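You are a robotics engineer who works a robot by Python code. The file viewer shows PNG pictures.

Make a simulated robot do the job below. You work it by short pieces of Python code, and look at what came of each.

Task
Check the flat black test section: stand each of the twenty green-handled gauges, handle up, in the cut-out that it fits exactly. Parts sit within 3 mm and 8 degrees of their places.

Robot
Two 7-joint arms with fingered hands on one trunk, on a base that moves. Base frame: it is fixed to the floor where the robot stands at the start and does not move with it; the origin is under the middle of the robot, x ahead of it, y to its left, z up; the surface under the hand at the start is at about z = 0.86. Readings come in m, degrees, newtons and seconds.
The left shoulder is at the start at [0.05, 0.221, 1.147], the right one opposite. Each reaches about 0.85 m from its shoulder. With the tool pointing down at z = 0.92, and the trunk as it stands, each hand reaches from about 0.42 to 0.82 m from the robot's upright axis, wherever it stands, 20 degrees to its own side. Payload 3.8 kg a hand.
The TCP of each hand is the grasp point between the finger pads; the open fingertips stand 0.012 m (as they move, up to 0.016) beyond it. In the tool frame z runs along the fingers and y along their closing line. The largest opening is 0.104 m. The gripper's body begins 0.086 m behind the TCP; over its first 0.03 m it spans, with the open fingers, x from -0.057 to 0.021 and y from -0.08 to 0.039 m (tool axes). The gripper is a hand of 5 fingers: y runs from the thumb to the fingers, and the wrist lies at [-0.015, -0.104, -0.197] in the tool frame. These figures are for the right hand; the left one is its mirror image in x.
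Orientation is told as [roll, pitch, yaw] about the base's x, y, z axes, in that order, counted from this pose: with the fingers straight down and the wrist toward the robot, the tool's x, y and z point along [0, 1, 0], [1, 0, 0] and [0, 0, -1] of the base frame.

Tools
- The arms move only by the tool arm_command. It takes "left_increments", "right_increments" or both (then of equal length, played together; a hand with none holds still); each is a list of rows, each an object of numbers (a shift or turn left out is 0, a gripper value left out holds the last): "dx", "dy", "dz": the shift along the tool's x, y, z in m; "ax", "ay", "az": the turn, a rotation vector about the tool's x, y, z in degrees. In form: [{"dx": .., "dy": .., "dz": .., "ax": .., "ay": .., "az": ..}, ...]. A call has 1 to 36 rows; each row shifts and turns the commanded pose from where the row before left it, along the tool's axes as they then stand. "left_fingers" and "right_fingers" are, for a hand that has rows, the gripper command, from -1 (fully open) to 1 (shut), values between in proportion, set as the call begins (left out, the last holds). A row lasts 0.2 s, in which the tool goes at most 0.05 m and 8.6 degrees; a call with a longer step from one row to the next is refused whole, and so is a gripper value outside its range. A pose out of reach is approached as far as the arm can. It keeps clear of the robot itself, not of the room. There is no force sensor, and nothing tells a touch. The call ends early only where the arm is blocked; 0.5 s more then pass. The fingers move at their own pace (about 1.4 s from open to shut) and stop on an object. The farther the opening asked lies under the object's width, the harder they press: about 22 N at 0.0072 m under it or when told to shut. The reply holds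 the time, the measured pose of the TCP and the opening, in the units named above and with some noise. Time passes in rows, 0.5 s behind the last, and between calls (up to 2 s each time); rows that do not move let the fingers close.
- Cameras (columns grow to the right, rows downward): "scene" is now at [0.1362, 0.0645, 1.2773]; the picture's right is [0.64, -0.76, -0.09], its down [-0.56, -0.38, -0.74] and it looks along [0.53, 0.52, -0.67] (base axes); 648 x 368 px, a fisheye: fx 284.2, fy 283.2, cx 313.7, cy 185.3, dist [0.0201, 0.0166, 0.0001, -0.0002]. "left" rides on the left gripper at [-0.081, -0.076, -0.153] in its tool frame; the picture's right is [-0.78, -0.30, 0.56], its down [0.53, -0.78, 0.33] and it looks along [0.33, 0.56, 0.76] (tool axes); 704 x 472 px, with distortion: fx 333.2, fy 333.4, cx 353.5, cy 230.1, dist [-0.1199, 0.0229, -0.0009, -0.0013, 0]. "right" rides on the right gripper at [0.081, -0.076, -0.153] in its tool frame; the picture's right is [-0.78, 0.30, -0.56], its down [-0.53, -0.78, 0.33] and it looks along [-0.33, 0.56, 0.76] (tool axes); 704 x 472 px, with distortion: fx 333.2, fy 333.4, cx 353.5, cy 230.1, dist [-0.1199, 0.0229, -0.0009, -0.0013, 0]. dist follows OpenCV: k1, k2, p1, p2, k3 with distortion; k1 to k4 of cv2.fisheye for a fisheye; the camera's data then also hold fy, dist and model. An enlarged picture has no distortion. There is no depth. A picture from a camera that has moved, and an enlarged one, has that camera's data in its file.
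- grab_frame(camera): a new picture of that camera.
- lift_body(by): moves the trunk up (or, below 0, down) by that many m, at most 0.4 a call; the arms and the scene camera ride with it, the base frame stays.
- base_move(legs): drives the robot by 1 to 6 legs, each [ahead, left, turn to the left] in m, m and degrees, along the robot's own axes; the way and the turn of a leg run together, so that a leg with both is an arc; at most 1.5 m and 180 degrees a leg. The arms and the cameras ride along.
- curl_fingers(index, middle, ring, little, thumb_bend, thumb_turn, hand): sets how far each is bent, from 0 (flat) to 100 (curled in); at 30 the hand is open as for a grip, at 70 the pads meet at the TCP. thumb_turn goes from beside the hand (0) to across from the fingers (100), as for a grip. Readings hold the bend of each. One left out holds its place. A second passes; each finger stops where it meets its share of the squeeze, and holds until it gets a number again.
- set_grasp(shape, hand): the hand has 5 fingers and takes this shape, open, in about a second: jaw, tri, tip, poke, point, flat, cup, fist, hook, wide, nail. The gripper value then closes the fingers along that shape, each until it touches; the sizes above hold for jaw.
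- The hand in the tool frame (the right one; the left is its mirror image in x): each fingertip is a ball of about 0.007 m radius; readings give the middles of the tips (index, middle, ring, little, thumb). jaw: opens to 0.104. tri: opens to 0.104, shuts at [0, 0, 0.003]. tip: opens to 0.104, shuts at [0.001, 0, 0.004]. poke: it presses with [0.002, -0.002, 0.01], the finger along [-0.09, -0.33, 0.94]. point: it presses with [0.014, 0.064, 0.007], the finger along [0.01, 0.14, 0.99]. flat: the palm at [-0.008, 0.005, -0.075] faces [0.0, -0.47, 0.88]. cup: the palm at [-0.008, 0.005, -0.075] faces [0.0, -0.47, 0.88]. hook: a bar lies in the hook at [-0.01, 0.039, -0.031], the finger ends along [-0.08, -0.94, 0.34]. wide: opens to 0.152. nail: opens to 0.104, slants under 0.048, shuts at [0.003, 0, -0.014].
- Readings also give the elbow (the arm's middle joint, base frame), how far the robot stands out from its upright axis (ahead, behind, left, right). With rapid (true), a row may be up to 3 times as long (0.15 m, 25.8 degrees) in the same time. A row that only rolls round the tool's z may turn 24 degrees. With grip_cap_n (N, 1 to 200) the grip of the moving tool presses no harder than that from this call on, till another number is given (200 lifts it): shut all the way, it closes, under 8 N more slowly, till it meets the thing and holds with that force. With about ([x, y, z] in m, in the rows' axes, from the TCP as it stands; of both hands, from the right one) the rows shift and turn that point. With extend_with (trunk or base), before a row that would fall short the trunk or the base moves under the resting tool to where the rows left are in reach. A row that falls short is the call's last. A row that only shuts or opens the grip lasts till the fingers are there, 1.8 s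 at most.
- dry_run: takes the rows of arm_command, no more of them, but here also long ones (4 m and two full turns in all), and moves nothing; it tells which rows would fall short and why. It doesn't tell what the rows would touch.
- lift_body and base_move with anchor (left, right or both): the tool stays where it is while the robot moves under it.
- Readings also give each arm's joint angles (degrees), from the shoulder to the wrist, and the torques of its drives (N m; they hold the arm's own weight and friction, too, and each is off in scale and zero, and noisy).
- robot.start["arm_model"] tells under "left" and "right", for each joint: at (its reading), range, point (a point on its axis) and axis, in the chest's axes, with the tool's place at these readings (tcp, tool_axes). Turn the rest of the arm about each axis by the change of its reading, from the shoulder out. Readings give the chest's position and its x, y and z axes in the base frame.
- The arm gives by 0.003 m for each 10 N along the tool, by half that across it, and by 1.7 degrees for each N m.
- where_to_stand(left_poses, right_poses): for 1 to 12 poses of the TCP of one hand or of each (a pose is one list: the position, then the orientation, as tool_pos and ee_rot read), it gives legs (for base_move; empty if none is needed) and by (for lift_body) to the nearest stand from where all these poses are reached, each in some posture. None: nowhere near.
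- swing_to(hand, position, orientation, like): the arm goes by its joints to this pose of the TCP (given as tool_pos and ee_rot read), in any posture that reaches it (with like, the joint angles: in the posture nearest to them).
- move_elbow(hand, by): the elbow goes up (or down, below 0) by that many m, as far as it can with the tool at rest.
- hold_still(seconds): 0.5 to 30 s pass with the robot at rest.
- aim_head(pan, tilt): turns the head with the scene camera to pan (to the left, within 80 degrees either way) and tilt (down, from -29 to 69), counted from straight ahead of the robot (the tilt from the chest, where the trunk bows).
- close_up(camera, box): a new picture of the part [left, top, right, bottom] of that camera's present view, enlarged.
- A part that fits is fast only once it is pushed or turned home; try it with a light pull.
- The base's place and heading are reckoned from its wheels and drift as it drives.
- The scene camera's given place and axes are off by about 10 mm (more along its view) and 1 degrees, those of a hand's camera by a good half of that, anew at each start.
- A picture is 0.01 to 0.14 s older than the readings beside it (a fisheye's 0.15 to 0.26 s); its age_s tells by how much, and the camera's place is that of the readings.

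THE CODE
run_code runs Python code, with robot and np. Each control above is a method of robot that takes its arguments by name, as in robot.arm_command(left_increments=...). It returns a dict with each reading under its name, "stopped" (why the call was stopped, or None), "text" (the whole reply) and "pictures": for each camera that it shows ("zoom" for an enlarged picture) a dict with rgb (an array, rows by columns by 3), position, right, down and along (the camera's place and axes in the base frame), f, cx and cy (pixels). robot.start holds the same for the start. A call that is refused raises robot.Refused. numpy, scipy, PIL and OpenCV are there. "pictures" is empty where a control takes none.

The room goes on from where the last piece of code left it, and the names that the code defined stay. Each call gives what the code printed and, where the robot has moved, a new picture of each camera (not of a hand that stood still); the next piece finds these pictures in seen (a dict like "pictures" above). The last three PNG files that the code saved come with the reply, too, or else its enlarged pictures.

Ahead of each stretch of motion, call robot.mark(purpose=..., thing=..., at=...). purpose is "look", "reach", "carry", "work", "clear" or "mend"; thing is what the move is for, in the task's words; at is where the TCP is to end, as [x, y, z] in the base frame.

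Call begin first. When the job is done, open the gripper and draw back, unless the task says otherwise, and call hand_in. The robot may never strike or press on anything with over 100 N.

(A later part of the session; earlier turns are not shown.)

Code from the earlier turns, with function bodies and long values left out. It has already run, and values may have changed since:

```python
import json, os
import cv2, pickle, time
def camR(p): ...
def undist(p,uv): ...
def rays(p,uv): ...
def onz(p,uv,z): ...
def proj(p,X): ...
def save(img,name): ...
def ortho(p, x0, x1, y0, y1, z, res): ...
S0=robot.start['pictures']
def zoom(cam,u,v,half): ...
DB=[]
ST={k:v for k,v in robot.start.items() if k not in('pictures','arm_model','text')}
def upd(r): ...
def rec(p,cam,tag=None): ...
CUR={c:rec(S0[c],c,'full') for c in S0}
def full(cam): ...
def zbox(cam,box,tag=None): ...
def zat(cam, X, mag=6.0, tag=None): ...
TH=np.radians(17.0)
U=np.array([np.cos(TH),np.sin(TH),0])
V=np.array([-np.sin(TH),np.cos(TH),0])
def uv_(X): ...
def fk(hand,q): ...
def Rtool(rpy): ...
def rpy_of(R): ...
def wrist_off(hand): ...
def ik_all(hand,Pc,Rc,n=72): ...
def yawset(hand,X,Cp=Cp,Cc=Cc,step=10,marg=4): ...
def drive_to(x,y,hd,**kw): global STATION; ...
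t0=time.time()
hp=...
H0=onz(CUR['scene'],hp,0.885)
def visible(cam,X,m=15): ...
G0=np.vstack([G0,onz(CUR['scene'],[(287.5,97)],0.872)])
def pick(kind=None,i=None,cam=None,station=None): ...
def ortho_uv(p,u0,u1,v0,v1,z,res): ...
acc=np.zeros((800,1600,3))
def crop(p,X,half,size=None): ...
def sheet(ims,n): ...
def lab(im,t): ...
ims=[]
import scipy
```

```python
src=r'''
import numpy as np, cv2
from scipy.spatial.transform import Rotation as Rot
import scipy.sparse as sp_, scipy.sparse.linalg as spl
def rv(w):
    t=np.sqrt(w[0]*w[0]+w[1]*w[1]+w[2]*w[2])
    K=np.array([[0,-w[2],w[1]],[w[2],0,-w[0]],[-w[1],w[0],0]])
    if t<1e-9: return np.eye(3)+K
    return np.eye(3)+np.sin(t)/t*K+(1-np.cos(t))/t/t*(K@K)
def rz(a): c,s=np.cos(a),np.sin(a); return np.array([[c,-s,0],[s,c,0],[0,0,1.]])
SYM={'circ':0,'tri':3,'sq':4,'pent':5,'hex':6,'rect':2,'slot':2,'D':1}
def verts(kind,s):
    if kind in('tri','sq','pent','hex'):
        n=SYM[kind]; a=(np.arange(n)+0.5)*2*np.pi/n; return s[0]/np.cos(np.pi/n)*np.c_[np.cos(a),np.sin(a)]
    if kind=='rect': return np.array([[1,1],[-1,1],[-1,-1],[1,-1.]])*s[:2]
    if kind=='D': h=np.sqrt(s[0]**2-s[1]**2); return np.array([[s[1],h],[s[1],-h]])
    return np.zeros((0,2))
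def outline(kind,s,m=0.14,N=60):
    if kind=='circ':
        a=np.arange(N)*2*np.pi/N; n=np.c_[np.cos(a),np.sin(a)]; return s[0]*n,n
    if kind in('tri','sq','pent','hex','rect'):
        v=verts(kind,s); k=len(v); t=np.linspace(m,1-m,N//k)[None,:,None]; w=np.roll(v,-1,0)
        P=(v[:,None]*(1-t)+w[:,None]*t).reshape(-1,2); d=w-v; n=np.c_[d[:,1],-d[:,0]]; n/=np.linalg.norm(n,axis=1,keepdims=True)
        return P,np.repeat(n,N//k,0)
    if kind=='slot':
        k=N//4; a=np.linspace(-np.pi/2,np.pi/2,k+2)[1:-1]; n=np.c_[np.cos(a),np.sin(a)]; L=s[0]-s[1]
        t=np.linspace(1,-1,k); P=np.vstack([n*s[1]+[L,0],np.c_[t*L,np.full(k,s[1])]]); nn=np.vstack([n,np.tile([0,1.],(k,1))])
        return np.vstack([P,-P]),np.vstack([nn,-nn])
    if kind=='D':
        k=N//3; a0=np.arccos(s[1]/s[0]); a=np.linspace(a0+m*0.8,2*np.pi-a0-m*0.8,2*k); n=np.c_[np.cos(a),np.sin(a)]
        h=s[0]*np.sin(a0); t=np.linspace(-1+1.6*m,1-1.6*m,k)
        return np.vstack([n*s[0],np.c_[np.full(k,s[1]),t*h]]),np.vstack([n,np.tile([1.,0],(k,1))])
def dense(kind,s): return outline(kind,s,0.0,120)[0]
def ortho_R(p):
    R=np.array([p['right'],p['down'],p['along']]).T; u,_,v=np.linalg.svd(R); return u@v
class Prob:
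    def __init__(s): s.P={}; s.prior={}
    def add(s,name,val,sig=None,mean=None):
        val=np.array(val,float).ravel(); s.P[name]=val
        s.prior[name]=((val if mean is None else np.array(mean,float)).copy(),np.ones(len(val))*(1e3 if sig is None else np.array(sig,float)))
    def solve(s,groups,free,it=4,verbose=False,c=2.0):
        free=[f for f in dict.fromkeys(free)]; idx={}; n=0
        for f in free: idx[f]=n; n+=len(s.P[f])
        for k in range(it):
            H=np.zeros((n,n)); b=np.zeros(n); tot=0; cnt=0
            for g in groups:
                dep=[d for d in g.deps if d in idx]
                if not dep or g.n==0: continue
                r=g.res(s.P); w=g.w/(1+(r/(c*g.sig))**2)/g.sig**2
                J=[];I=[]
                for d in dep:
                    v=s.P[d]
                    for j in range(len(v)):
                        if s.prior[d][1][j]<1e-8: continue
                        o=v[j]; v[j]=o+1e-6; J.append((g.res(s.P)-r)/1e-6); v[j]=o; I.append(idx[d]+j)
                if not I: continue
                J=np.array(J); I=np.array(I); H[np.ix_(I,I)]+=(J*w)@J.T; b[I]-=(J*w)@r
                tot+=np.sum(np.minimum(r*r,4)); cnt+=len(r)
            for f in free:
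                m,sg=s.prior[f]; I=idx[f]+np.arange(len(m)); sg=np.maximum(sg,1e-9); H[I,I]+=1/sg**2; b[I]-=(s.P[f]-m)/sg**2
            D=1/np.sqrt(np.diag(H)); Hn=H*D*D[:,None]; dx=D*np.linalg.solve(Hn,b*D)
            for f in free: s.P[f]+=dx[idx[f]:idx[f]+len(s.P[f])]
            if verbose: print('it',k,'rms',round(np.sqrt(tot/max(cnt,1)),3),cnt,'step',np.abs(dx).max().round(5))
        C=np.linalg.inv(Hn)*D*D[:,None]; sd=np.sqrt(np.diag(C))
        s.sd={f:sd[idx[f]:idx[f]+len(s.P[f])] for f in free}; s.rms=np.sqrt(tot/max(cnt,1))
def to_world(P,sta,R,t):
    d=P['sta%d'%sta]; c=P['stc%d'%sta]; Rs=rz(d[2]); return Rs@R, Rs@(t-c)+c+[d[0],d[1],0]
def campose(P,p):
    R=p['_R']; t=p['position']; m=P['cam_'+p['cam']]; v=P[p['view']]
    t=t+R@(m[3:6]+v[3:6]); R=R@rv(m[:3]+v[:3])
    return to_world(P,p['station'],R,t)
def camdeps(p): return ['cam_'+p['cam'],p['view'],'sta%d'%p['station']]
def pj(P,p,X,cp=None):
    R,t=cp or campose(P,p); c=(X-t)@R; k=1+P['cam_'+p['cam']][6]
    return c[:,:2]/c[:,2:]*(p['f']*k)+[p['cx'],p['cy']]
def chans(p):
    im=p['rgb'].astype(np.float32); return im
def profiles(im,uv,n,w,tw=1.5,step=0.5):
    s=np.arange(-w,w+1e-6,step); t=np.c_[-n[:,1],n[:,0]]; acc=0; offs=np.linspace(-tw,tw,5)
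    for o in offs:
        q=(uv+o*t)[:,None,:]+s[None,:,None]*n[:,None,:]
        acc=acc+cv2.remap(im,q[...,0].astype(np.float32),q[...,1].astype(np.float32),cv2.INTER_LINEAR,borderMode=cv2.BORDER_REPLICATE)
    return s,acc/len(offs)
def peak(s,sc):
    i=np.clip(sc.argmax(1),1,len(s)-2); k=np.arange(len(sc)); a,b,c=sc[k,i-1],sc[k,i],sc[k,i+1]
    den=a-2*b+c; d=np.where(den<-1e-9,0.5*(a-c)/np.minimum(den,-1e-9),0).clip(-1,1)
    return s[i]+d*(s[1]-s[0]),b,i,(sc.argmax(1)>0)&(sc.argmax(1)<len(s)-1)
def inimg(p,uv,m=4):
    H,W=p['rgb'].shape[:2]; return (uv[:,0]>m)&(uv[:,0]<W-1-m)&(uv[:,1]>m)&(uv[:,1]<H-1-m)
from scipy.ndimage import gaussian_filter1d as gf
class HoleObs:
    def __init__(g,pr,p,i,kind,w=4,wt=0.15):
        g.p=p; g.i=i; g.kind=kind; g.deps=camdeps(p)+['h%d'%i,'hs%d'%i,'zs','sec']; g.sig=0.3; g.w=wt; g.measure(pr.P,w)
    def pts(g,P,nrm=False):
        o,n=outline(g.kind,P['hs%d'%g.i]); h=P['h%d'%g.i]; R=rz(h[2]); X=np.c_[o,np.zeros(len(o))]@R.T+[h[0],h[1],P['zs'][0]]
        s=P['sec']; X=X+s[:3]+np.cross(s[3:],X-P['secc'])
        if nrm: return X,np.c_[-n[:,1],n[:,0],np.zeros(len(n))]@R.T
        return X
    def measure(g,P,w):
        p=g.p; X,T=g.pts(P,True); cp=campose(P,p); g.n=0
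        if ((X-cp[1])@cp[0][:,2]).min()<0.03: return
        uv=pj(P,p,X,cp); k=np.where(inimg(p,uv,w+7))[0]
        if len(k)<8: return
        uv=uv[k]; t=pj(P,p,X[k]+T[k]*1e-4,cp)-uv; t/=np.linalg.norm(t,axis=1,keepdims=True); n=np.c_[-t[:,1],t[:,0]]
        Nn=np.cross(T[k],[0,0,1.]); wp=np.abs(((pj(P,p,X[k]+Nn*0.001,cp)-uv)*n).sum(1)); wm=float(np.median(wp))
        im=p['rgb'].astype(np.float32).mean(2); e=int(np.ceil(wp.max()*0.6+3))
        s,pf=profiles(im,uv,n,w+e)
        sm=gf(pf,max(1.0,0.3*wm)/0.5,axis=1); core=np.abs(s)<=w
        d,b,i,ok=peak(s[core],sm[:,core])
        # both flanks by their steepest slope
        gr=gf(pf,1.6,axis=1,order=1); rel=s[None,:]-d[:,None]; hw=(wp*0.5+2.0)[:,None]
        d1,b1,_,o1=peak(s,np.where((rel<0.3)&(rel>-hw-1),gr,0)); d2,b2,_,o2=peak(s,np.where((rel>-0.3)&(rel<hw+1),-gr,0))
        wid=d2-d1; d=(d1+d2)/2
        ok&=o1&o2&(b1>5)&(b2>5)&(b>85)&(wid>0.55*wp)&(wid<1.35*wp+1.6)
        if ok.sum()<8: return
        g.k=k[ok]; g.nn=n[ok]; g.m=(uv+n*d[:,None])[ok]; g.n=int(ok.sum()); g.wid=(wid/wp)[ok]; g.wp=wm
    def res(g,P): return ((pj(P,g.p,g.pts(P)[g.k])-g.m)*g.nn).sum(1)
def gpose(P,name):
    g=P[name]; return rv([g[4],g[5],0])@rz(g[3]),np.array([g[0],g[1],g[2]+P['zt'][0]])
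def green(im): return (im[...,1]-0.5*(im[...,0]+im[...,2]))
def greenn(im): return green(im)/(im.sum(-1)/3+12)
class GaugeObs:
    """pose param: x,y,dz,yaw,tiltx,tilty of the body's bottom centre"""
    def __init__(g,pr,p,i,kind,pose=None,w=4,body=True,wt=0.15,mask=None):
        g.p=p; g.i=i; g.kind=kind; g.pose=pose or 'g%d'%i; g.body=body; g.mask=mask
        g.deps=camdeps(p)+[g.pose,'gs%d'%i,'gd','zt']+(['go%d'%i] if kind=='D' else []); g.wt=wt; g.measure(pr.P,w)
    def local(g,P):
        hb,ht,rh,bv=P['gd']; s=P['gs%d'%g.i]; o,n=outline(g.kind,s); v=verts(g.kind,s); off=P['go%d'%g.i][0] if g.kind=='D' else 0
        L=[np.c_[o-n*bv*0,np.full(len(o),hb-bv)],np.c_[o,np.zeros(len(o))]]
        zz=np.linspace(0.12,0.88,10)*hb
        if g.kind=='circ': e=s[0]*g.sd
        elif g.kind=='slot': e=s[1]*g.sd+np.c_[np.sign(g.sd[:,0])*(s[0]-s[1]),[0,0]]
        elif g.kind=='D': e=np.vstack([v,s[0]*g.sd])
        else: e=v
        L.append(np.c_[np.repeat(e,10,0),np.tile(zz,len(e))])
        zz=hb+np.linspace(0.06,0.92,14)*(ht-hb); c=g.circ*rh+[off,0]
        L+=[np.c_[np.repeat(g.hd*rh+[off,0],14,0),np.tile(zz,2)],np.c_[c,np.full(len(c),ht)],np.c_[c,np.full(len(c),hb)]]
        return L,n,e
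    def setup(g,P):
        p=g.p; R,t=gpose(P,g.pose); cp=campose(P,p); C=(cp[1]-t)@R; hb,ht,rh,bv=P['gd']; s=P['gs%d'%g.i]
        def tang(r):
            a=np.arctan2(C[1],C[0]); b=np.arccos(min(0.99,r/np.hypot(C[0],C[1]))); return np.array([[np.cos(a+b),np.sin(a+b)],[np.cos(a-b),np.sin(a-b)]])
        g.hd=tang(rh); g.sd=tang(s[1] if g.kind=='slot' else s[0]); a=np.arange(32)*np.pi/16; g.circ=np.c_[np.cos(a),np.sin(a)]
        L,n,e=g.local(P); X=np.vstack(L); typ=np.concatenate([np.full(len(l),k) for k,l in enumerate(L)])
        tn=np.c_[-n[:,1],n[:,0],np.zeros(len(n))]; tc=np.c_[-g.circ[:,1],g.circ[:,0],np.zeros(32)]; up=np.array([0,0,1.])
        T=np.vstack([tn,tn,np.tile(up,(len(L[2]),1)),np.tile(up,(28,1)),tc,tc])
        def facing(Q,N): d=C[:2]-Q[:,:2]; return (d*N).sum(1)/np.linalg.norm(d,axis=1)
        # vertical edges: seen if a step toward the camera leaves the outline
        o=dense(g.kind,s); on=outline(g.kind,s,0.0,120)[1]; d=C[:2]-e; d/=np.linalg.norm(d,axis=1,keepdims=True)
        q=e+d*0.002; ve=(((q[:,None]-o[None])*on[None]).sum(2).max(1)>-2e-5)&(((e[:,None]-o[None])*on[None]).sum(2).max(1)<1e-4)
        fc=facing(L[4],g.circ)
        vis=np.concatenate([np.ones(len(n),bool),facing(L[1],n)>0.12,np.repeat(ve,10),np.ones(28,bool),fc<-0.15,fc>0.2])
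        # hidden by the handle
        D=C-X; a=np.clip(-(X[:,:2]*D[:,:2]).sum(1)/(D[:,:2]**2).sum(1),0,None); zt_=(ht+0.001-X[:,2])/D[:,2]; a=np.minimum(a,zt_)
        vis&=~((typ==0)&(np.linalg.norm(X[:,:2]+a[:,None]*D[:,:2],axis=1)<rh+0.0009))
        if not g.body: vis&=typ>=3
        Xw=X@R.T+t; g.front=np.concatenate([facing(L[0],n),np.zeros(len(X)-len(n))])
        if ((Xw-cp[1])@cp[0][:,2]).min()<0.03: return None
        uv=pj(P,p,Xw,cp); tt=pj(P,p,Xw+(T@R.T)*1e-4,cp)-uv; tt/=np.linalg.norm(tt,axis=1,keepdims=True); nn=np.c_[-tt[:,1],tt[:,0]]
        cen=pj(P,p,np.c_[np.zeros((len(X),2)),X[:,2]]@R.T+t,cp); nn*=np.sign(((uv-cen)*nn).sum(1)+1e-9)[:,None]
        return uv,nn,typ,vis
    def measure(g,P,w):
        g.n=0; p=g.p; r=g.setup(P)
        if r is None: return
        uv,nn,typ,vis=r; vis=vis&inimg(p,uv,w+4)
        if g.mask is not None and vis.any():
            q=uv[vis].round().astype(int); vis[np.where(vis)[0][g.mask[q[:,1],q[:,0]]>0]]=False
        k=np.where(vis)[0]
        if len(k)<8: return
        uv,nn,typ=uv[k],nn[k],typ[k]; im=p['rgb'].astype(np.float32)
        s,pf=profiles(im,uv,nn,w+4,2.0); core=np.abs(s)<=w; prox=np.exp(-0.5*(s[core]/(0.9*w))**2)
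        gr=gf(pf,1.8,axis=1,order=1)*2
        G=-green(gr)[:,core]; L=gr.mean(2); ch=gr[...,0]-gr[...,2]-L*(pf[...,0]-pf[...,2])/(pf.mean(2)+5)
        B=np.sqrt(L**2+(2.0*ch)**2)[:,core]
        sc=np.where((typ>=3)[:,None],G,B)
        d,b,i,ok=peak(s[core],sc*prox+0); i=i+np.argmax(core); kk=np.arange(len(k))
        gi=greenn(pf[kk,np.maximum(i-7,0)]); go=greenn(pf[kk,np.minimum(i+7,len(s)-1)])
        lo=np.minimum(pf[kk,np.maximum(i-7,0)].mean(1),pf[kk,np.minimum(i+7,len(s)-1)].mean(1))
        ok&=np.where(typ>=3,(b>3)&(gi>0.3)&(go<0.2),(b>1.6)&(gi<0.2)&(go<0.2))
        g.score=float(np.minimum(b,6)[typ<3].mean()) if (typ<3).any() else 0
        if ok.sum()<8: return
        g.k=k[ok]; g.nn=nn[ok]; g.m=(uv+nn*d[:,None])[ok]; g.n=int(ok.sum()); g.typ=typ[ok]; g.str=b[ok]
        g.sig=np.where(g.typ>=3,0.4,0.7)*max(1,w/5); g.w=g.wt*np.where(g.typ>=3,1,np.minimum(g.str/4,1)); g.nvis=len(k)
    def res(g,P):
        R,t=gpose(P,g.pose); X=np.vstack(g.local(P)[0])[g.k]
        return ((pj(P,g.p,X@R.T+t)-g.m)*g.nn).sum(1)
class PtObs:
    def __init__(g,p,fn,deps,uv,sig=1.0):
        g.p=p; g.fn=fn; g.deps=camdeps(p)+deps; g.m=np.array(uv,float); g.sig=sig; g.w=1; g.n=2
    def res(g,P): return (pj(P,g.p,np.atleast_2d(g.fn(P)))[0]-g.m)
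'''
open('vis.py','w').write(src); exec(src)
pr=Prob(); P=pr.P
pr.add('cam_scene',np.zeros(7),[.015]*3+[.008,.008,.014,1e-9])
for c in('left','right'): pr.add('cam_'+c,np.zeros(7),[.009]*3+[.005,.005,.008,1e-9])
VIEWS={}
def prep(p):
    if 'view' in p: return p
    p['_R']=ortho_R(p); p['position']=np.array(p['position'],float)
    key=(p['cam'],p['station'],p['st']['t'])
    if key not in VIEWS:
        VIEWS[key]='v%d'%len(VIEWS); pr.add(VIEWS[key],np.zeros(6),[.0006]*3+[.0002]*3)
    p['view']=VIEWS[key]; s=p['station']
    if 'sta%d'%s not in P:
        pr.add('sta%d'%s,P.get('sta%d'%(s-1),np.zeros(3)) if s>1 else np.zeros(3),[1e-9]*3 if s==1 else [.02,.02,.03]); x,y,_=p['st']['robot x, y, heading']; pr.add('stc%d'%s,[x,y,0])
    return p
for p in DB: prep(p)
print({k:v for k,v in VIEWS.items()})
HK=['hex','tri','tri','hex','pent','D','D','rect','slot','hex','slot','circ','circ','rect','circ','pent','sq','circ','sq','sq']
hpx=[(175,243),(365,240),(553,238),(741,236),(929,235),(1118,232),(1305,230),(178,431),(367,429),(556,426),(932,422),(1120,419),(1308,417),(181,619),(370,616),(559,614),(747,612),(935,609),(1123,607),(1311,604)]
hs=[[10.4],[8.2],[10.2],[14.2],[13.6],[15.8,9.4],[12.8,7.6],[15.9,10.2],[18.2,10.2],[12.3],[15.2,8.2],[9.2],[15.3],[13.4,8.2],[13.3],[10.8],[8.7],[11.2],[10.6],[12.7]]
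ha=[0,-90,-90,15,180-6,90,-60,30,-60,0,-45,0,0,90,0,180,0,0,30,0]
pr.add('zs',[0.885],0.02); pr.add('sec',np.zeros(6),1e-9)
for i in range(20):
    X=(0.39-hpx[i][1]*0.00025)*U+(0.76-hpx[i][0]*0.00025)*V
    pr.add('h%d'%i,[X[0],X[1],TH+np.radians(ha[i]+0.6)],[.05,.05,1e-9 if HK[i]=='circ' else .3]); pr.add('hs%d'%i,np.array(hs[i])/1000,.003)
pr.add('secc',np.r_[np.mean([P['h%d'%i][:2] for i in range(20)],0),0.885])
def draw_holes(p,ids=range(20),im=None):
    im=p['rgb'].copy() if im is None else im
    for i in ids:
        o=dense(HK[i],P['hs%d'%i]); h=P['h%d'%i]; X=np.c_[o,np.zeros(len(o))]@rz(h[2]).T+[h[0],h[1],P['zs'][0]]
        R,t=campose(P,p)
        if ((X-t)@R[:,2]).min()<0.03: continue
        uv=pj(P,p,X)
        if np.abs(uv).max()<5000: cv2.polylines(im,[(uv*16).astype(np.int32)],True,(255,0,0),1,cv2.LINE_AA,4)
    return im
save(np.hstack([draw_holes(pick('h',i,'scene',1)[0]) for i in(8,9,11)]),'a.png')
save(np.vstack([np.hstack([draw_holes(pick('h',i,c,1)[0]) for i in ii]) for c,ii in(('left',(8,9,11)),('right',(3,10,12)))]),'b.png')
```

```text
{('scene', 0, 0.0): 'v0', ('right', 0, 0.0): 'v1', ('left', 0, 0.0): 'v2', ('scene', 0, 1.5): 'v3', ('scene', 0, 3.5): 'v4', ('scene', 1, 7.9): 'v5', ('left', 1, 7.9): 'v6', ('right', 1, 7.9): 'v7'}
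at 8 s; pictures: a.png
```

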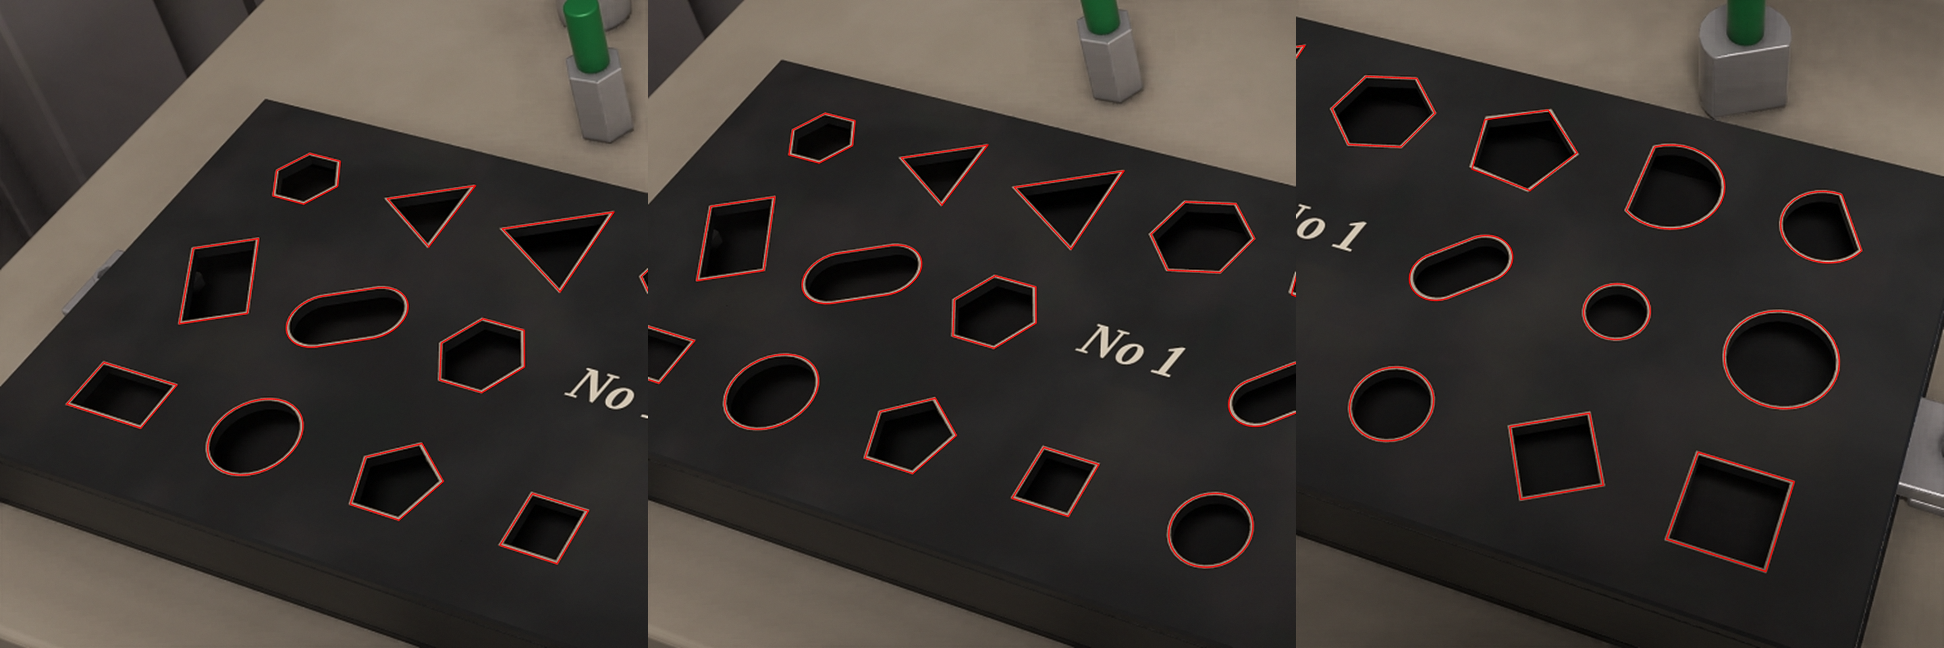

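```python
GK={0:'rect',1:'circ',2:'hex',3:'hex',4:'circ',5:'circ',6:'slot',7:'D',8:'pent',9:'D',10:'circ',11:'sq',12:'pent',13:'hex',14:'rect',15:'slot',16:'tri',17:'sq',18:'sq'}
GH={0:13,1:12,2:0,3:3,4:14,5:17,6:8,7:5,8:4,9:6,10:11,11:16,12:15,13:9,14:7,15:10,16:2,17:18,18:19}
def hole_shift(p,ids,R=70):
    im=p['rgb'].astype(np.float32).mean(2); rid=np.clip(cv2.GaussianBlur(im,(0,0),1.5)-cv2.GaussianBlur(im,(0,0),6),0,40)
    rid=cv2.GaussianBlur(rid,(0,0),1.5); U_=[]
    for i in ids:
        o=outline(HK[i],P['hs%d'%i])[0]; h=P['h%d'%i]; X=np.c_[o,np.zeros(len(o))]@rz(h[2]).T+[h[0],h[1],P['zs'][0]]; U_.append(pj(P,p,X))
    uv=np.vstack(U_).round().astype(int); uv=uv[inimg(p,uv,0)]
    if len(uv)<20: return None,0
    pad=np.pad(rid,R); acc=np.zeros((2*R+1,2*R+1))
    for u,v in uv: acc+=pad[v:v+2*R+1,u:u+2*R+1]
    j=np.unravel_index(acc.argmax(),acc.shape); return np.array([j[1]-R,j[0]-R],float),acc.max()/len(uv)
init=[]
for p in pick('h',station=1):
    i=p['tag'][1]; d,sc=hole_shift(p,[i])
    if d is None or sc<8: print('skip',p['cam'],i,sc); continue
    fn=lambda P,i=i: np.r_[P['h%d'%i][:2],P['zs'][0]]
    init.append(PtObs(p,fn,['h%d'%i,'zs'],pj(P,p,fn(P)[None])[0]+d,1.5))
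pr.add('zt',[0.86],0.02); pr.add('gd',[0.03,0.06,0.006,0.0],[.005,.005,.002,1e-9])
def blobs(p):
    im=cv2.GaussianBlur(p['rgb'].astype(np.float32),(0,0),1); m=((greenn(im)>0.38)&(im[...,2]<im[...,1]*0.66)).astype(np.uint8)
    n,l,st,c=cv2.connectedComponentsWithStats(m); H,W=m.shape
    return [(c[k],st[k,4]) for k in range(1,n) if st[k,4]>150 and st[k,0]>0 and st[k,1]>0 and st[k,0]+st[k,2]<W and st[k,1]+st[k,3]<H]
G0[0]=onz(S0['scene'],[(152.5,152)],0.872)[0]+[0.0,-0.025,0]
for i in GK:
    pr.add('g%d'%i,[G0[i][0],G0[i][1],0,0,0,0],[.1,.1,1e-9,1e-9 if GK[i]=='circ' else 10,1e-9,1e-9]); pr.add('gs%d'%i,P['hs%d'%GH[i]]-0.0012,.004)
    if GK[i]=='D': pr.add('go%d'%i,[0],.003)
def hfn(i): return lambda P: np.r_[P['g%d'%i][:2],P['zt'][0]+0.045]
def handle_pts(pics,tol=0.02):
    out=[]
    for p in pics:
        i=p['tag'][1]; X=hfn(i)(P); uv=pj(P,p,X[None])[0]; R,t=campose(P,p); dpt=(X-t)@R[:,2]; bl=blobs(p)
        if not bl: continue
        c,a=min(bl,key=lambda b:np.linalg.norm(b[0]-uv))
        if np.linalg.norm(c-uv)*dpt/p['f']<tol: out.append(PtObs(p,hfn(i),['g%d'%i,'zt'],c,2.5))
    return out
hp_=handle_pts(pick('g'),0.03); print(len(init),len(hp_))
CAMS=['cam_scene','cam_left','cam_right']
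free=CAMS+['sta0','zs','zt']+['h%d'%i for i in range(20)]+['g%d'%i for i in GK]
pr.solve(init+hp_,free,it=3,c=20); pr.solve(init+hp_,free,it=6,verbose=True)
for k in CAMS+['sta0','zs','zt']: print(k,P[k],pr.sd[k])
print([(g.p['cam'],g.p['station'],g.p['tag'],g.res(P).round(0)) for g in init+hp_ if np.abs(g.res(P)).max()>5])
```

```text
skip left 12 5.724453706021347
skip right 3 7.294536681878104
skip right 4 7.519600046630324
skip right 11 3.836972554897875
skip right 12 5.140984450112289
skip right 17 4.898849552162945
44 94
it 0 rms 1.396 276 step 0.00455
it 1 rms 1.312 276 step 0.00079
it 2 rms 1.278 276 step 0.00035
it 3 rms 1.249 276 step 0.00064
it 4 rms 1.227 276 step 0.00106
it 5 rms 1.2 276 step 0.00133
cam_scene [-0.0021  0.003  -0.0024 -0.0099 -0.008   0.0039  0.    ] [0.0011 0.002  0.002  0.001  0.0024 0.0021 0.    ]
cam_left [-0.0049  0.0014 -0.0091  0.0024 -0.0037 -0.0044  0.    ] [0.0019 0.0021 0.0022 0.0029 0.0021 0.0029 0.    ]
cam_right [-0.0083  0.0072 -0.0045 -0.0007 -0.0054  0.0001  0.    ] [0.0031 0.0019 0.0025 0.0025 0.0031 0.0027 0.    ]
sta0 [-0.0056  0.0024 -0.0035] [0.002  0.0029 0.0009]
zs [0.8966] [0.0049]
zt [0.8656] [0.0048]
[('scene', 1, ('h', 2), array([15., -4.])), ('scene', 1, ('h', 6), array([-6.,  2.])), ('scene', 1, ('h', 10), array([ 6., -5.])), ('scene', 1, ('h', 18), array([7., 2.])), ('scene', 1, ('h', 19), array([ 7., 13.])), ('left', 1, ('h', 2), array([  9., -21.])), ('left', 1, ('h', 6), array([1., 6.])), ('left', 1, ('h', 10), array([  1., -15.])), ('left', 1, ('h', 18), array([ -2., -14.])), ('right', 1, ('h', 5), array([ 0., 27.])), ('scene', 1, ('g', 2), array([-7., -1.])), ('left', 1, ('g', 2), array([-10.,   7.])), ('right', 1, ('g', 7), array([ 1., 10.]))]
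at 8 s; pictures: none, as the robot has not moved
```

```python
def ridge(p):
    im=cv2.GaussianBlur(p['rgb'].astype(np.float32).mean(2),(0,0),0.8); k=int(max(9,p['f']*0.0012/0.15))|1
    return cv2.GaussianBlur(np.clip(cv2.morphologyEx(im,cv2.MORPH_TOPHAT,cv2.getStructuringElement(cv2.MORPH_ELLIPSE,(k,k))),0,70),(0,0),1.5)
def hole_uv(p,i):
    o=outline(HK[i],P['hs%d'%i])[0]; h=P['h%d'%i]; X=np.c_[o,np.zeros(len(o))]@rz(h[2]).T+[h[0],h[1],P['zs'][0]]
    s=P['sec']; X=X+s[:3]+np.cross(s[3:],X-P['secc']); R,t=campose(P,p)
    if ((X-t)@R[:,2]).min()<0.03: return np.zeros((0,2))
    return pj(P,p,X)
def hole_shift(p,ids,R=50):
    rid=ridge(p); uv=np.vstack([hole_uv(p,i) for i in ids]).round().astype(int); uv=uv[inimg(p,uv,0)]
    if len(uv)<20: return None,0
    pad=np.pad(rid,R); acc=np.zeros((2*R+1,2*R+1))
    for u,v in uv: acc+=pad[v:v+2*R+1,u:u+2*R+1]
    j=np.unravel_index(acc.argmax(),acc.shape); return np.array([j[1]-R,j[0]-R],float),acc.max()/len(uv)
init=[]
for p in pick('h',station=1):
    i=p['tag'][1]; d,sc=hole_shift(p,[i])
    if d is None or sc<20: print('skip',p['cam'],i,sc); continue
    fn=lambda P,i=i: np.r_[P['h%d'%i][:2],P['zs'][0]]
    init.append(PtObs(p,fn,['h%d'%i,'zs'],pj(P,p,fn(P)[None])[0]+d,1.5))
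pr.solve(init+hp_,free,it=3,c=20); pr.solve(init+hp_,free,it=6)
print(pr.rms,[(g.p['cam'],g.p['station'],g.p['tag'],g.res(P).round(0)) for g in init+hp_ if np.abs(g.res(P)).max()>5])
HS=['h%d'%i for i in range(20)]+['hs%d'%i for i in range(20)]
for w in(7,4,3):
    HO=[HoleObs(pr,p,p['tag'][1],HK[p['tag'][1]],w) for p in pick('h',station=1)]
    pr.solve(HO+hp_,free+HS,it=3,c=w); print(w,pr.rms,[g.n for g in HO])
print('hole rms',np.sqrt(np.mean(np.concatenate([g.res(P) for g in HO if g.n])**2)), 'width',[np.median(np.concatenate([g.wid for g in HO if g.n and g.p['cam']==c])) for c in('scene','left','right')])
for k in CAMS+['sta0','zs','zt']: print(k,P[k],pr.sd[k])
for i in range(20): print(i,HK[i],uv_(np.r_[P['h%d'%i][:2],0])[0,:2],np.degrees(P['h%d'%i][2]).round(2),(P['hs%d'%i]*1000).round(2))
```

```text
0.9297906128330637 [('scene', 1, ('h', 2), array([14., -1.])), ('scene', 1, ('h', 8), array([ 7., -0.])), ('left', 1, ('h', 2), array([ 12., -18.])), ('left', 1, ('h', 10), array([ 1., -6.])), ('left', 0, ('g', 4), array([ 5., -1.])), ('left', 0, ('g', 7), array([ 0., -6.])), ('right', 1, ('g', 7), array([-4.,  8.]))]
7 0.36521276383288376 [60, 60, 20, 60, 60, 60, 60, 60, 60, 60, 60, 60, 60, 60, 60, 60, 60, 60, 60, 60, 60, 60, 20, 60, 60, 60, 56, 60, 51, 60, 60, 60, 50, 60, 60, 60, 60, 60, 60, 19, 60, 60, 60, 60, 50, 60, 60, 59, 45, 60]
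4 0.3590277593502212 [60, 60, 12, 60, 60, 60, 60, 60, 60, 60, 60, 60, 60, 60, 60, 60, 60, 60, 60, 60, 60, 60, 12, 60, 60, 60, 60, 60, 60, 60, 60, 60, 60, 60, 60, 60, 60, 60, 60, 12, 60, 60, 60, 60, 60, 60, 60, 60, 60, 60]
3 0.35509085059433626 [60, 60, 15, 60, 60, 60, 60, 60, 60, 60, 60, 60, 60, 60, 60, 60, 60, 60, 60, 60, 60, 60, 16, 60, 60, 60, 60, 60, 60, 60, 60, 60, 60, 60, 60, 60, 60, 60, 60, 15, 60, 60, 60, 60, 60, 60, 60, 60, 60, 60]
hole rms 0.14165182221913084 width [np.float64(0.9769462914756128), np.float64(0.9586701266570751), np.float64(0.9431250602672331)]
cam_scene [-0.0035  0.0011 -0.0057 -0.0121 -0.0048  0.0085  0.    ] [0.0004 0.0018 0.0017 0.0009 0.002  0.0019 0.    ]
cam_left [-0.0094  0.0008 -0.0103  0.0018 -0.0003 -0.0015  0.    ] [0.0014 0.001  0.0019 0.0028 0.0018 0.0027 0.    ]
cam_right [ 0.0071  0.0001 -0.0057 -0.004  -0.0009  0.0079  0.    ] [0.0016 0.0011 0.0019 0.0022 0.0029 0.0025 0.    ]
sta0 [-0.0012 -0.0011 -0.0022] [0.002  0.0028 0.0007]
zs [0.8894] [0.0046]
zt [0.8568] [0.0045]
0 hex [0.3256 0.7225] 18.11 [9.85]
1 tri [0.3265 0.6765] -71.9 [7.84]
2 tri [0.3316 0.6229] -71.88 [10.2]
3 hex [0.3283 0.5845] 33.1 [13.84]
4 pent [0.3292 0.5385] 189.11 [13.35]
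5 D [0.3301 0.4925] 108.11 [15.37  8.98]
6 D [0.3309 0.4465] -41.89 [12.38  7.28]
7 rect [0.2796 0.7217] 48.08 [15.33  9.84]
8 slot [0.2805 0.6757] -41.9 [17.35  9.84]
9 hex [0.2814 0.6296] 18.12 [11.85]
10 slot [0.2832 0.5376] -26.89 [14.36  7.85]
11 circ [0.2841 0.4916] 17.6 [8.86]
12 circ [0.2849 0.4456] 17.6 [14.88]
13 rect [0.2337 0.7207] 108.09 [12.84  7.84]
14 circ [0.2345 0.6748] 17.6 [12.87]
15 pent [0.2354 0.6287] 198.11 [10.35]
16 sq [0.2363 0.5827] 18.09 [8.35]
17 circ [0.2372 0.5367] 17.6 [10.86]
18 sq [0.238  0.4907] 48.1 [10.36]
19 sq [0.2389 0.4446] 18.12 [12.36]
at 8 s; pictures: none, as the robot has not moved
```

```python
P['h2'][:2]=(P['h1'][:2]+P['h3'][:2])/2; P['hs2'][0]=0.00985
HO=[HoleObs(pr,p,p['tag'][1],HK[p['tag'][1]],3) for p in pick('h',station=1)]
pr.solve(HO,['h2','hs2'],it=3); print(P['h2'],P['hs2'])
def gobs(pics,w,body=True): return [g for g in (GaugeObs(pr,p,p['tag'][1],GK[p['tag'][1]],w=w,body=body) for p in pics) if g.n]
GP=['g%d'%i for i in GK]; GS=['gs%d'%i for i in GK]+['go7','go9']
for w in(10,5,3):
    GO=gobs(pick('g'),w,False); pr.solve(HO+GO,CAMS+['sta0','zs','gd']+HS+GP,it=3,c=3); print(w,pr.rms,len(GO),P['gd'],P['zt'])
def yaw_search(i,pics,step=4):
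    k=GK[i]
    if k=='circ': return
    A=np.radians(np.arange(0,360/SYM[k],step)); sc=[]
    for a in A:
        P['g%d'%i][3]=a; sc.append(np.mean([getattr(GaugeObs(pr,p,i,k,w=2),'score',0) for p in pics]))
    P['g%d'%i][3]=A[int(np.argmax(sc))]; return np.degrees(P['g%d'%i][3]).round(),np.max(sc).round(2),np.median(sc).round(2)
t0=time.time()
for i in GK: print(i,GK[i],yaw_search(i,pick('g',i)))
print(time.time()-t0)
```

```text
[ 0.1287  0.6986 -1.2546] [0.0098]
10 1.2726569365039528 96 [0.0327 0.0579 0.0058 0.    ] [0.8568]
5 0.7062825933099152 96 [0.0275 0.0529 0.0059 0.    ] [0.8568]
3 0.5310313328820285 95 [0.0275 0.0529 0.0059 0.    ] [0.8568]
0 rect (np.float64(152.0), np.float64(5.22), np.float64(3.36))
1 circ None
2 hex (np.float64(24.0), np.float64(4.85), np.float64(3.66))
3 hex (np.float64(48.0), np.float64(4.55), np.float64(3.41))
4 circ None
5 circ None
6 slot (np.float64(100.0), np.float64(4.09), np.float64(1.55))
7 D (np.float64(228.0), np.float64(4.6), np.float64(3.12))
8 pent (np.float64(40.0), np.float64(3.57), np.float64(2.62))
9 D (np.float64(296.0), np.float64(4.46), np.float64(3.31))
10 circ None
11 sq (np.float64(4.0), np.float64(4.63), np.float64(3.5))
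12 pent (np.float64(64.0), np.float64(4.55), np.float64(3.49))
13 hex (np.float64(36.0), np.float64(4.49), np.float64(3.32))
14 rect (np.float64(160.0), np.float64(5.1), np.float64(2.29))
15 slot (np.float64(124.0), np.float64(3.28), np.float64(2.52))
16 tri (np.float64(108.0), np.float64(3.55), np.float64(1.97))
17 sq (np.float64(80.0), np.float64(3.36), np.float64(2.09))
18 sq (np.float64(32.0), np.float64(5.48), np.float64(3.24))
10.287956714630127
at 8 s; pictures: none, as the robot has not moved
```

```python
for w in(5,4,3):
    GO=gobs(pick('g'),w); pr.solve(HO+GO,CAMS+['sta0','zs','zt','gd']+HS+GP+GS+list(VIEWS.values()),it=3,c=2); print(w,pr.rms,len(GO),P['gd'],P['zt'],P['zs'])
for k in CAMS+['sta0','zs','zt','gd']: print(k,P[k],pr.sd[k])
for i in GK: print(i,GK[i],uv_(np.r_[P['g%d'%i][:2],0])[0,:2],np.degrees(P['g%d'%i][3]).round(1),np.degrees(pr.sd['g%d'%i][3]).round(2),(P['gs%d'%i]*1000).round(2),'line-gauge',((P['hs%d'%GH[i]]-P['gs%d'%i])*1000).round(2))
print(P['go7'],P['go9'])
def show_g(g,half=0.04,size=320,dots=True):
    p=g.p; R,t=gpose(P,g.pose); X=t+R[:,2]*0.03; uv=pj(P,p,X[None])[0]; Rc,tc=campose(P,p); s=half*p['f']/((X-tc)@Rc[:,2]); k=2*s/size
    im=cv2.warpAffine(p['rgb'],np.array([[k,0,uv[0]-s],[0,k,uv[1]-s]]),(size,size),flags=cv2.INTER_CUBIC|cv2.WARP_INVERSE_MAP)
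    r=g.setup(P)
    if r is not None and dots:
        used=np.zeros(len(r[0]),bool)
        if g.n: used[g.k]=True
        for q,v,u_ in zip((r[0]-uv+s)/k,r[3],used):
            if v: cv2.circle(im,tuple((q*16).astype(int)),14,(255,0,0) if u_ else (0,120,255),-1,cv2.LINE_AA,4)
    return lab(im,f"{g.i} {p['cam']}{p['station']}")
best=[max([g for g in GO if g.i==i],key=lambda g:g.n*g.p['f']/np.linalg.norm(g.p['position'][:2]-P['g%d'%i][:2])) for i in GK]
save(sheet([show_g(g,size=360) for g in best],5),'a.png')
```

```text
5 0.6827172730023228 98 [0.028  0.053  0.0057 0.    ] [0.8649] [0.8926]
4 0.6280369481575397 97 [0.0281 0.0532 0.0057 0.    ] [0.8653] [0.8932]
3 0.5529553332935495 97 [0.0281 0.0532 0.0057 0.    ] [0.8654] [0.8933]
cam_scene [-0.0029  0.002  -0.0032 -0.0101 -0.0072  0.0069  0.    ] [0.0003 0.0016 0.0015 0.0004 0.0019 0.0018 0.    ]
cam_left [-0.0073  0.0016 -0.009   0.0017 -0.0032 -0.0025  0.    ] [0.0013 0.0008 0.0017 0.0027 0.0016 0.0026 0.    ]
cam_right [ 0.0051  0.0011 -0.0026 -0.0001 -0.0012  0.0068  0.    ] [0.0013 0.0009 0.0017 0.0019 0.0028 0.0023 0.    ]
sta0 [-0.0031  0.0009 -0.0029] [0.0019 0.0027 0.0004]
zs [0.8933] [0.0045]
zt [0.8654] [0.0047]
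gd [0.0281 0.0532 0.0057 0.    ] [0.0002 0.0005 0.     0.    ]
0 rect [0.548  0.7529] 151.9 0.28 [11.97  7.01] line-gauge [0.83 0.81]
1 circ [0.4616 0.6924] 0.0 0.0 [13.91] line-gauge [0.93]
2 hex [0.4067 0.6579] 22.7 0.29 [8.99] line-gauge [0.83]
3 hex [0.5967 0.6499] 48.8 0.25 [12.98] line-gauge [0.83]
4 circ [0.5798 0.589 ] 0.0 0.0 [11.92] line-gauge [0.91]
5 circ [0.4925 0.5968] 0.0 0.0 [9.93] line-gauge [0.9]
6 slot [0.4643 0.5   ] 100.6 0.35 [16.46  8.88] line-gauge [0.84 0.93]
7 D [0.3965 0.4878] 229.1 0.24 [14.41  8.1 ] line-gauge [0.92 0.85]
8 pent [0.6582 0.5051] 39.4 0.26 [12.49] line-gauge [0.83]
9 D [0.5089 0.4217] 295.8 0.37 [11.41  6.65] line-gauge [0.93 0.62]
10 circ [0.7182 0.3791] 0.0 0.0 [7.95] line-gauge [0.88]
11 sq [0.7036 0.3238] 3.6 0.39 [7.49] line-gauge [0.83]
12 pent [0.8359 0.3366] 63.0 0.4 [9.52] line-gauge [0.8]
13 hex [0.5782 0.3302] 38.5 0.29 [10.98] line-gauge [0.84]
14 rect [0.5168 0.292 ] 159.7 0.21 [14.48  8.95] line-gauge [0.81 0.87]
15 slot [ 0.8064 -0.1965] 120.5 0.74 [13.49  6.9 ] line-gauge [0.82 0.93]
16 tri [ 0.6383 -0.1382] 108.9 0.2 [8.96] line-gauge [0.86]
17 sq [ 0.5287 -0.1707] 76.8 0.24 [9.45] line-gauge [0.88]
18 sq [0.7781 0.7872] 33.2 0.48 [11.4] line-gauge [0.92]
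[-0.0001] [0.]
at 8 s; pictures: a.png
```

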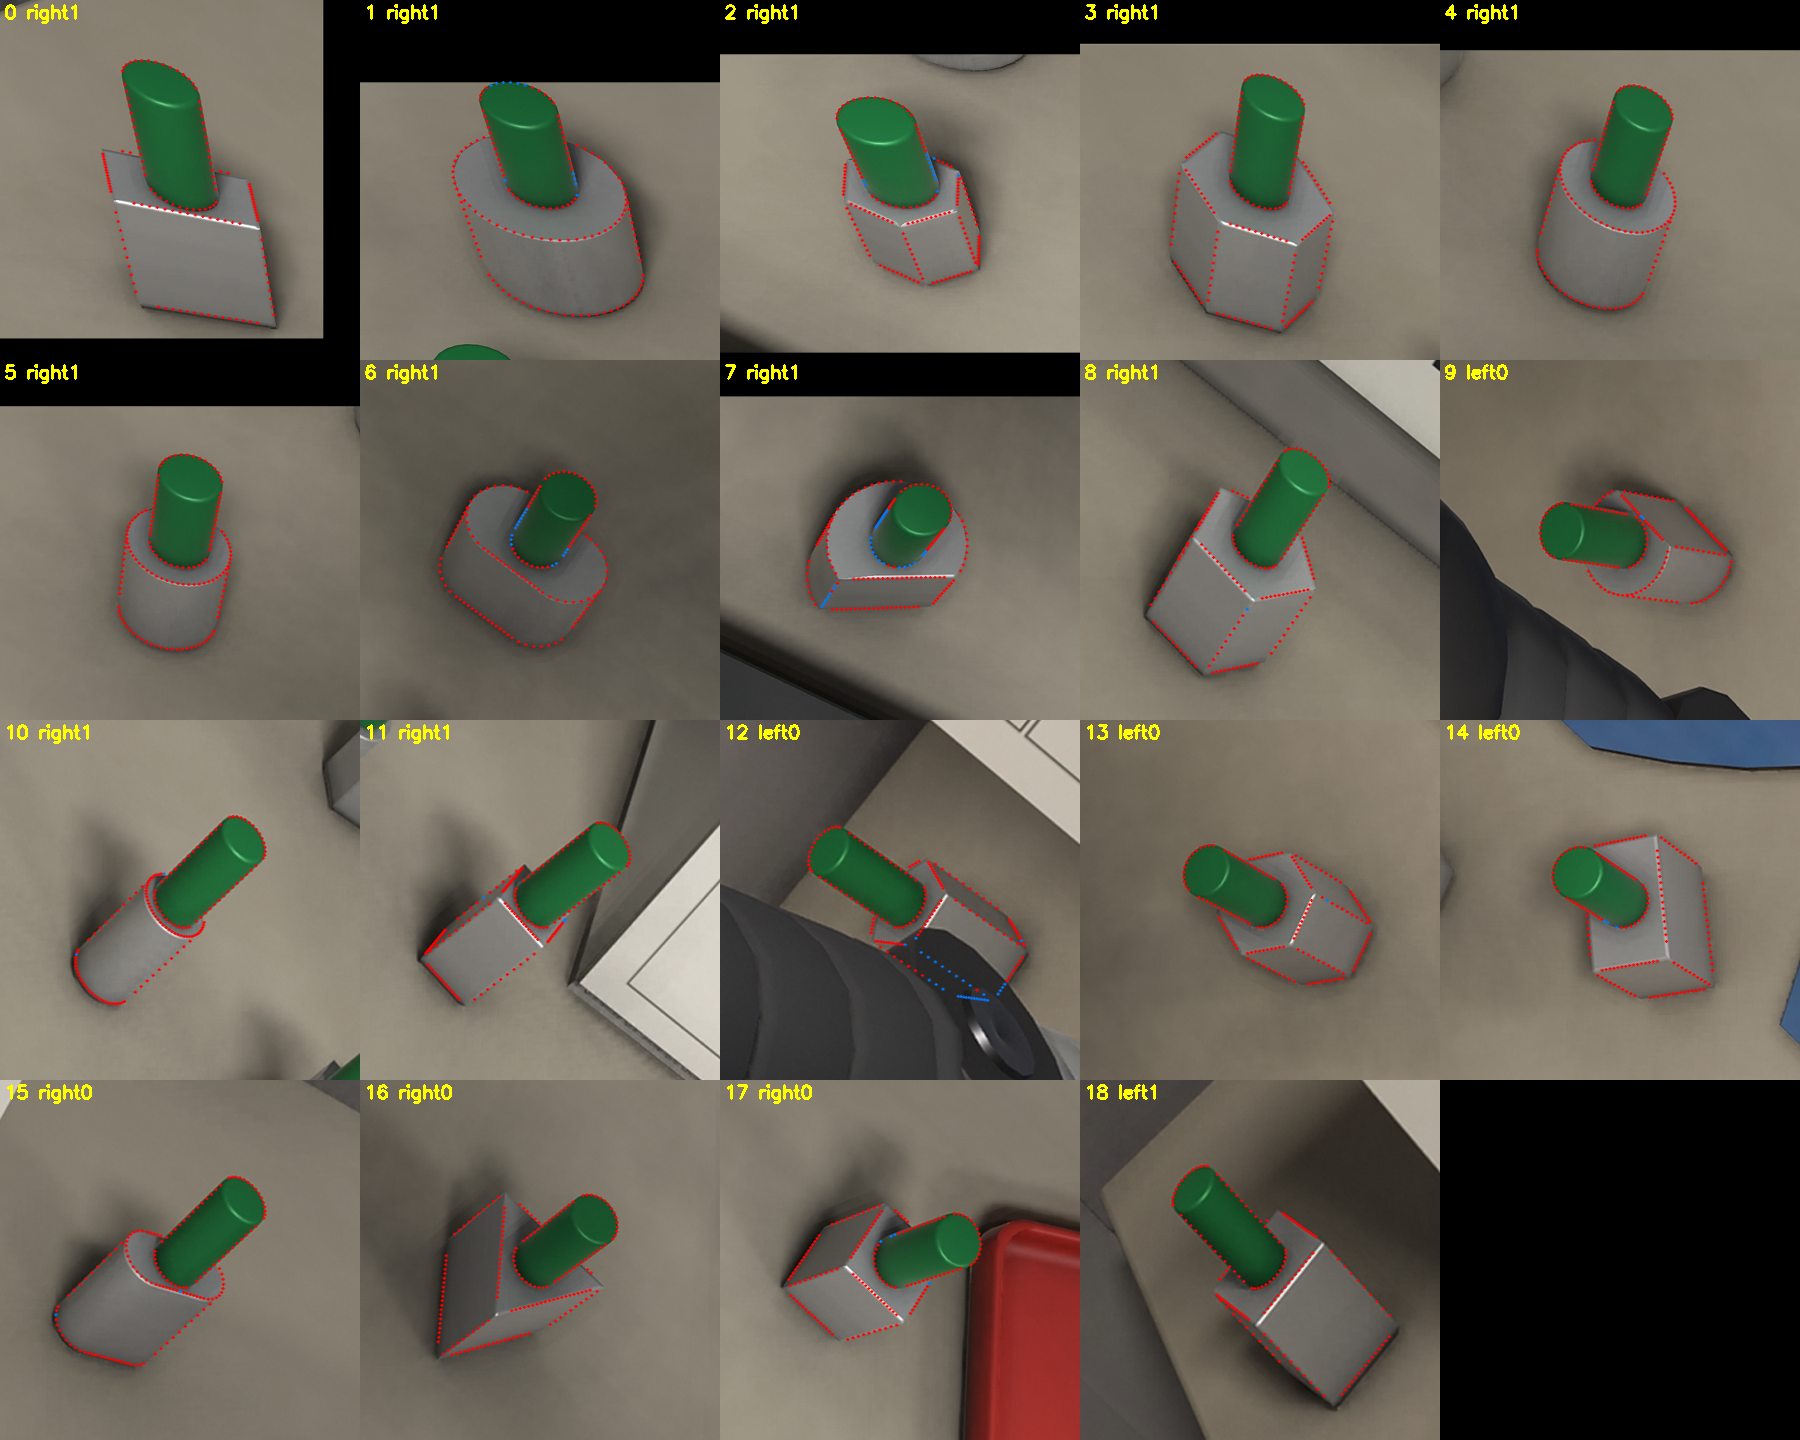

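```python
NOM={'left':np.array([-0.081,-0.076,-0.153]),'right':np.array([0.081,-0.076,-0.153])}
def toolpose(st,h): return Rtool(st[h+'_ee_rot']),np.array(st[h+'_tool_pos'])
for h in('left','right'):
    for p in DB:
        if p['cam']==h and p['tag']=='full':
            R,t=toolpose(p['st'],h); print(h,R.T@(p['position']-t),(R.T@ortho_R(p)).T.ravel())
TIP=[]
for h in('left','right'):
    R,t=toolpose(ST,h)
    for f in(0,4):
        X=t+R@np.array(ST[h+'_fingertips'][f])
        for cam in(h,'scene'):
            p=prep(zat(cam,X,6,tag=('tip',(h,f)))); TIP.append((p,h,f,X))
ims=[]
for p,h,f,X in TIP:
    uv=pj(P,p,X[None])[0]; R,t=campose(P,p); d=(X-t)@R[:,2]; s=0.02*p['f']/d; k=2*s/480
    im=cv2.warpAffine(p['rgb'],np.array([[k,0,uv[0]-s],[0,k,uv[1]-s]]),(480,480),flags=cv2.INTER_CUBIC|cv2.WARP_INVERSE_MAP)
    v=(X-t)/np.linalg.norm(X-t); a=np.cross(v,[0,0,1.]); a/=np.linalg.norm(a); b=np.cross(v,a); an=np.linspace(0,2*np.pi,60)
    q=(pj(P,p,X+0.007*(np.outer(np.cos(an),a)+np.outer(np.sin(an),b)))-uv+s)/k
    cv2.polylines(im,[(q*16).astype(np.int32)],True,(255,0,0),1,cv2.LINE_AA,4); ims.append(lab(im,f"{h} {f} {p['cam']}"))
save(sheet(ims,4),'a.png')
```

```text
left [-0.08   -0.0757 -0.1534] [-0.7749 -0.2979  0.5575  0.5363 -0.7766  0.3305  0.3344  0.5551  0.7616]
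left [-0.0812 -0.0762 -0.1511] [-0.7741 -0.2979  0.5586  0.5377 -0.7752  0.3317  0.3342  0.5571  0.7603]
right [ 0.0828 -0.0768 -0.1533] [-0.7765  0.2968 -0.5559 -0.5351 -0.7764  0.333  -0.3328  0.556   0.7617]
right [ 0.0804 -0.0768 -0.1548] [-0.7764  0.2957 -0.5566 -0.5343 -0.7772  0.3325 -0.3343  0.5555  0.7614]
at 8 s; pictures: a.png
```

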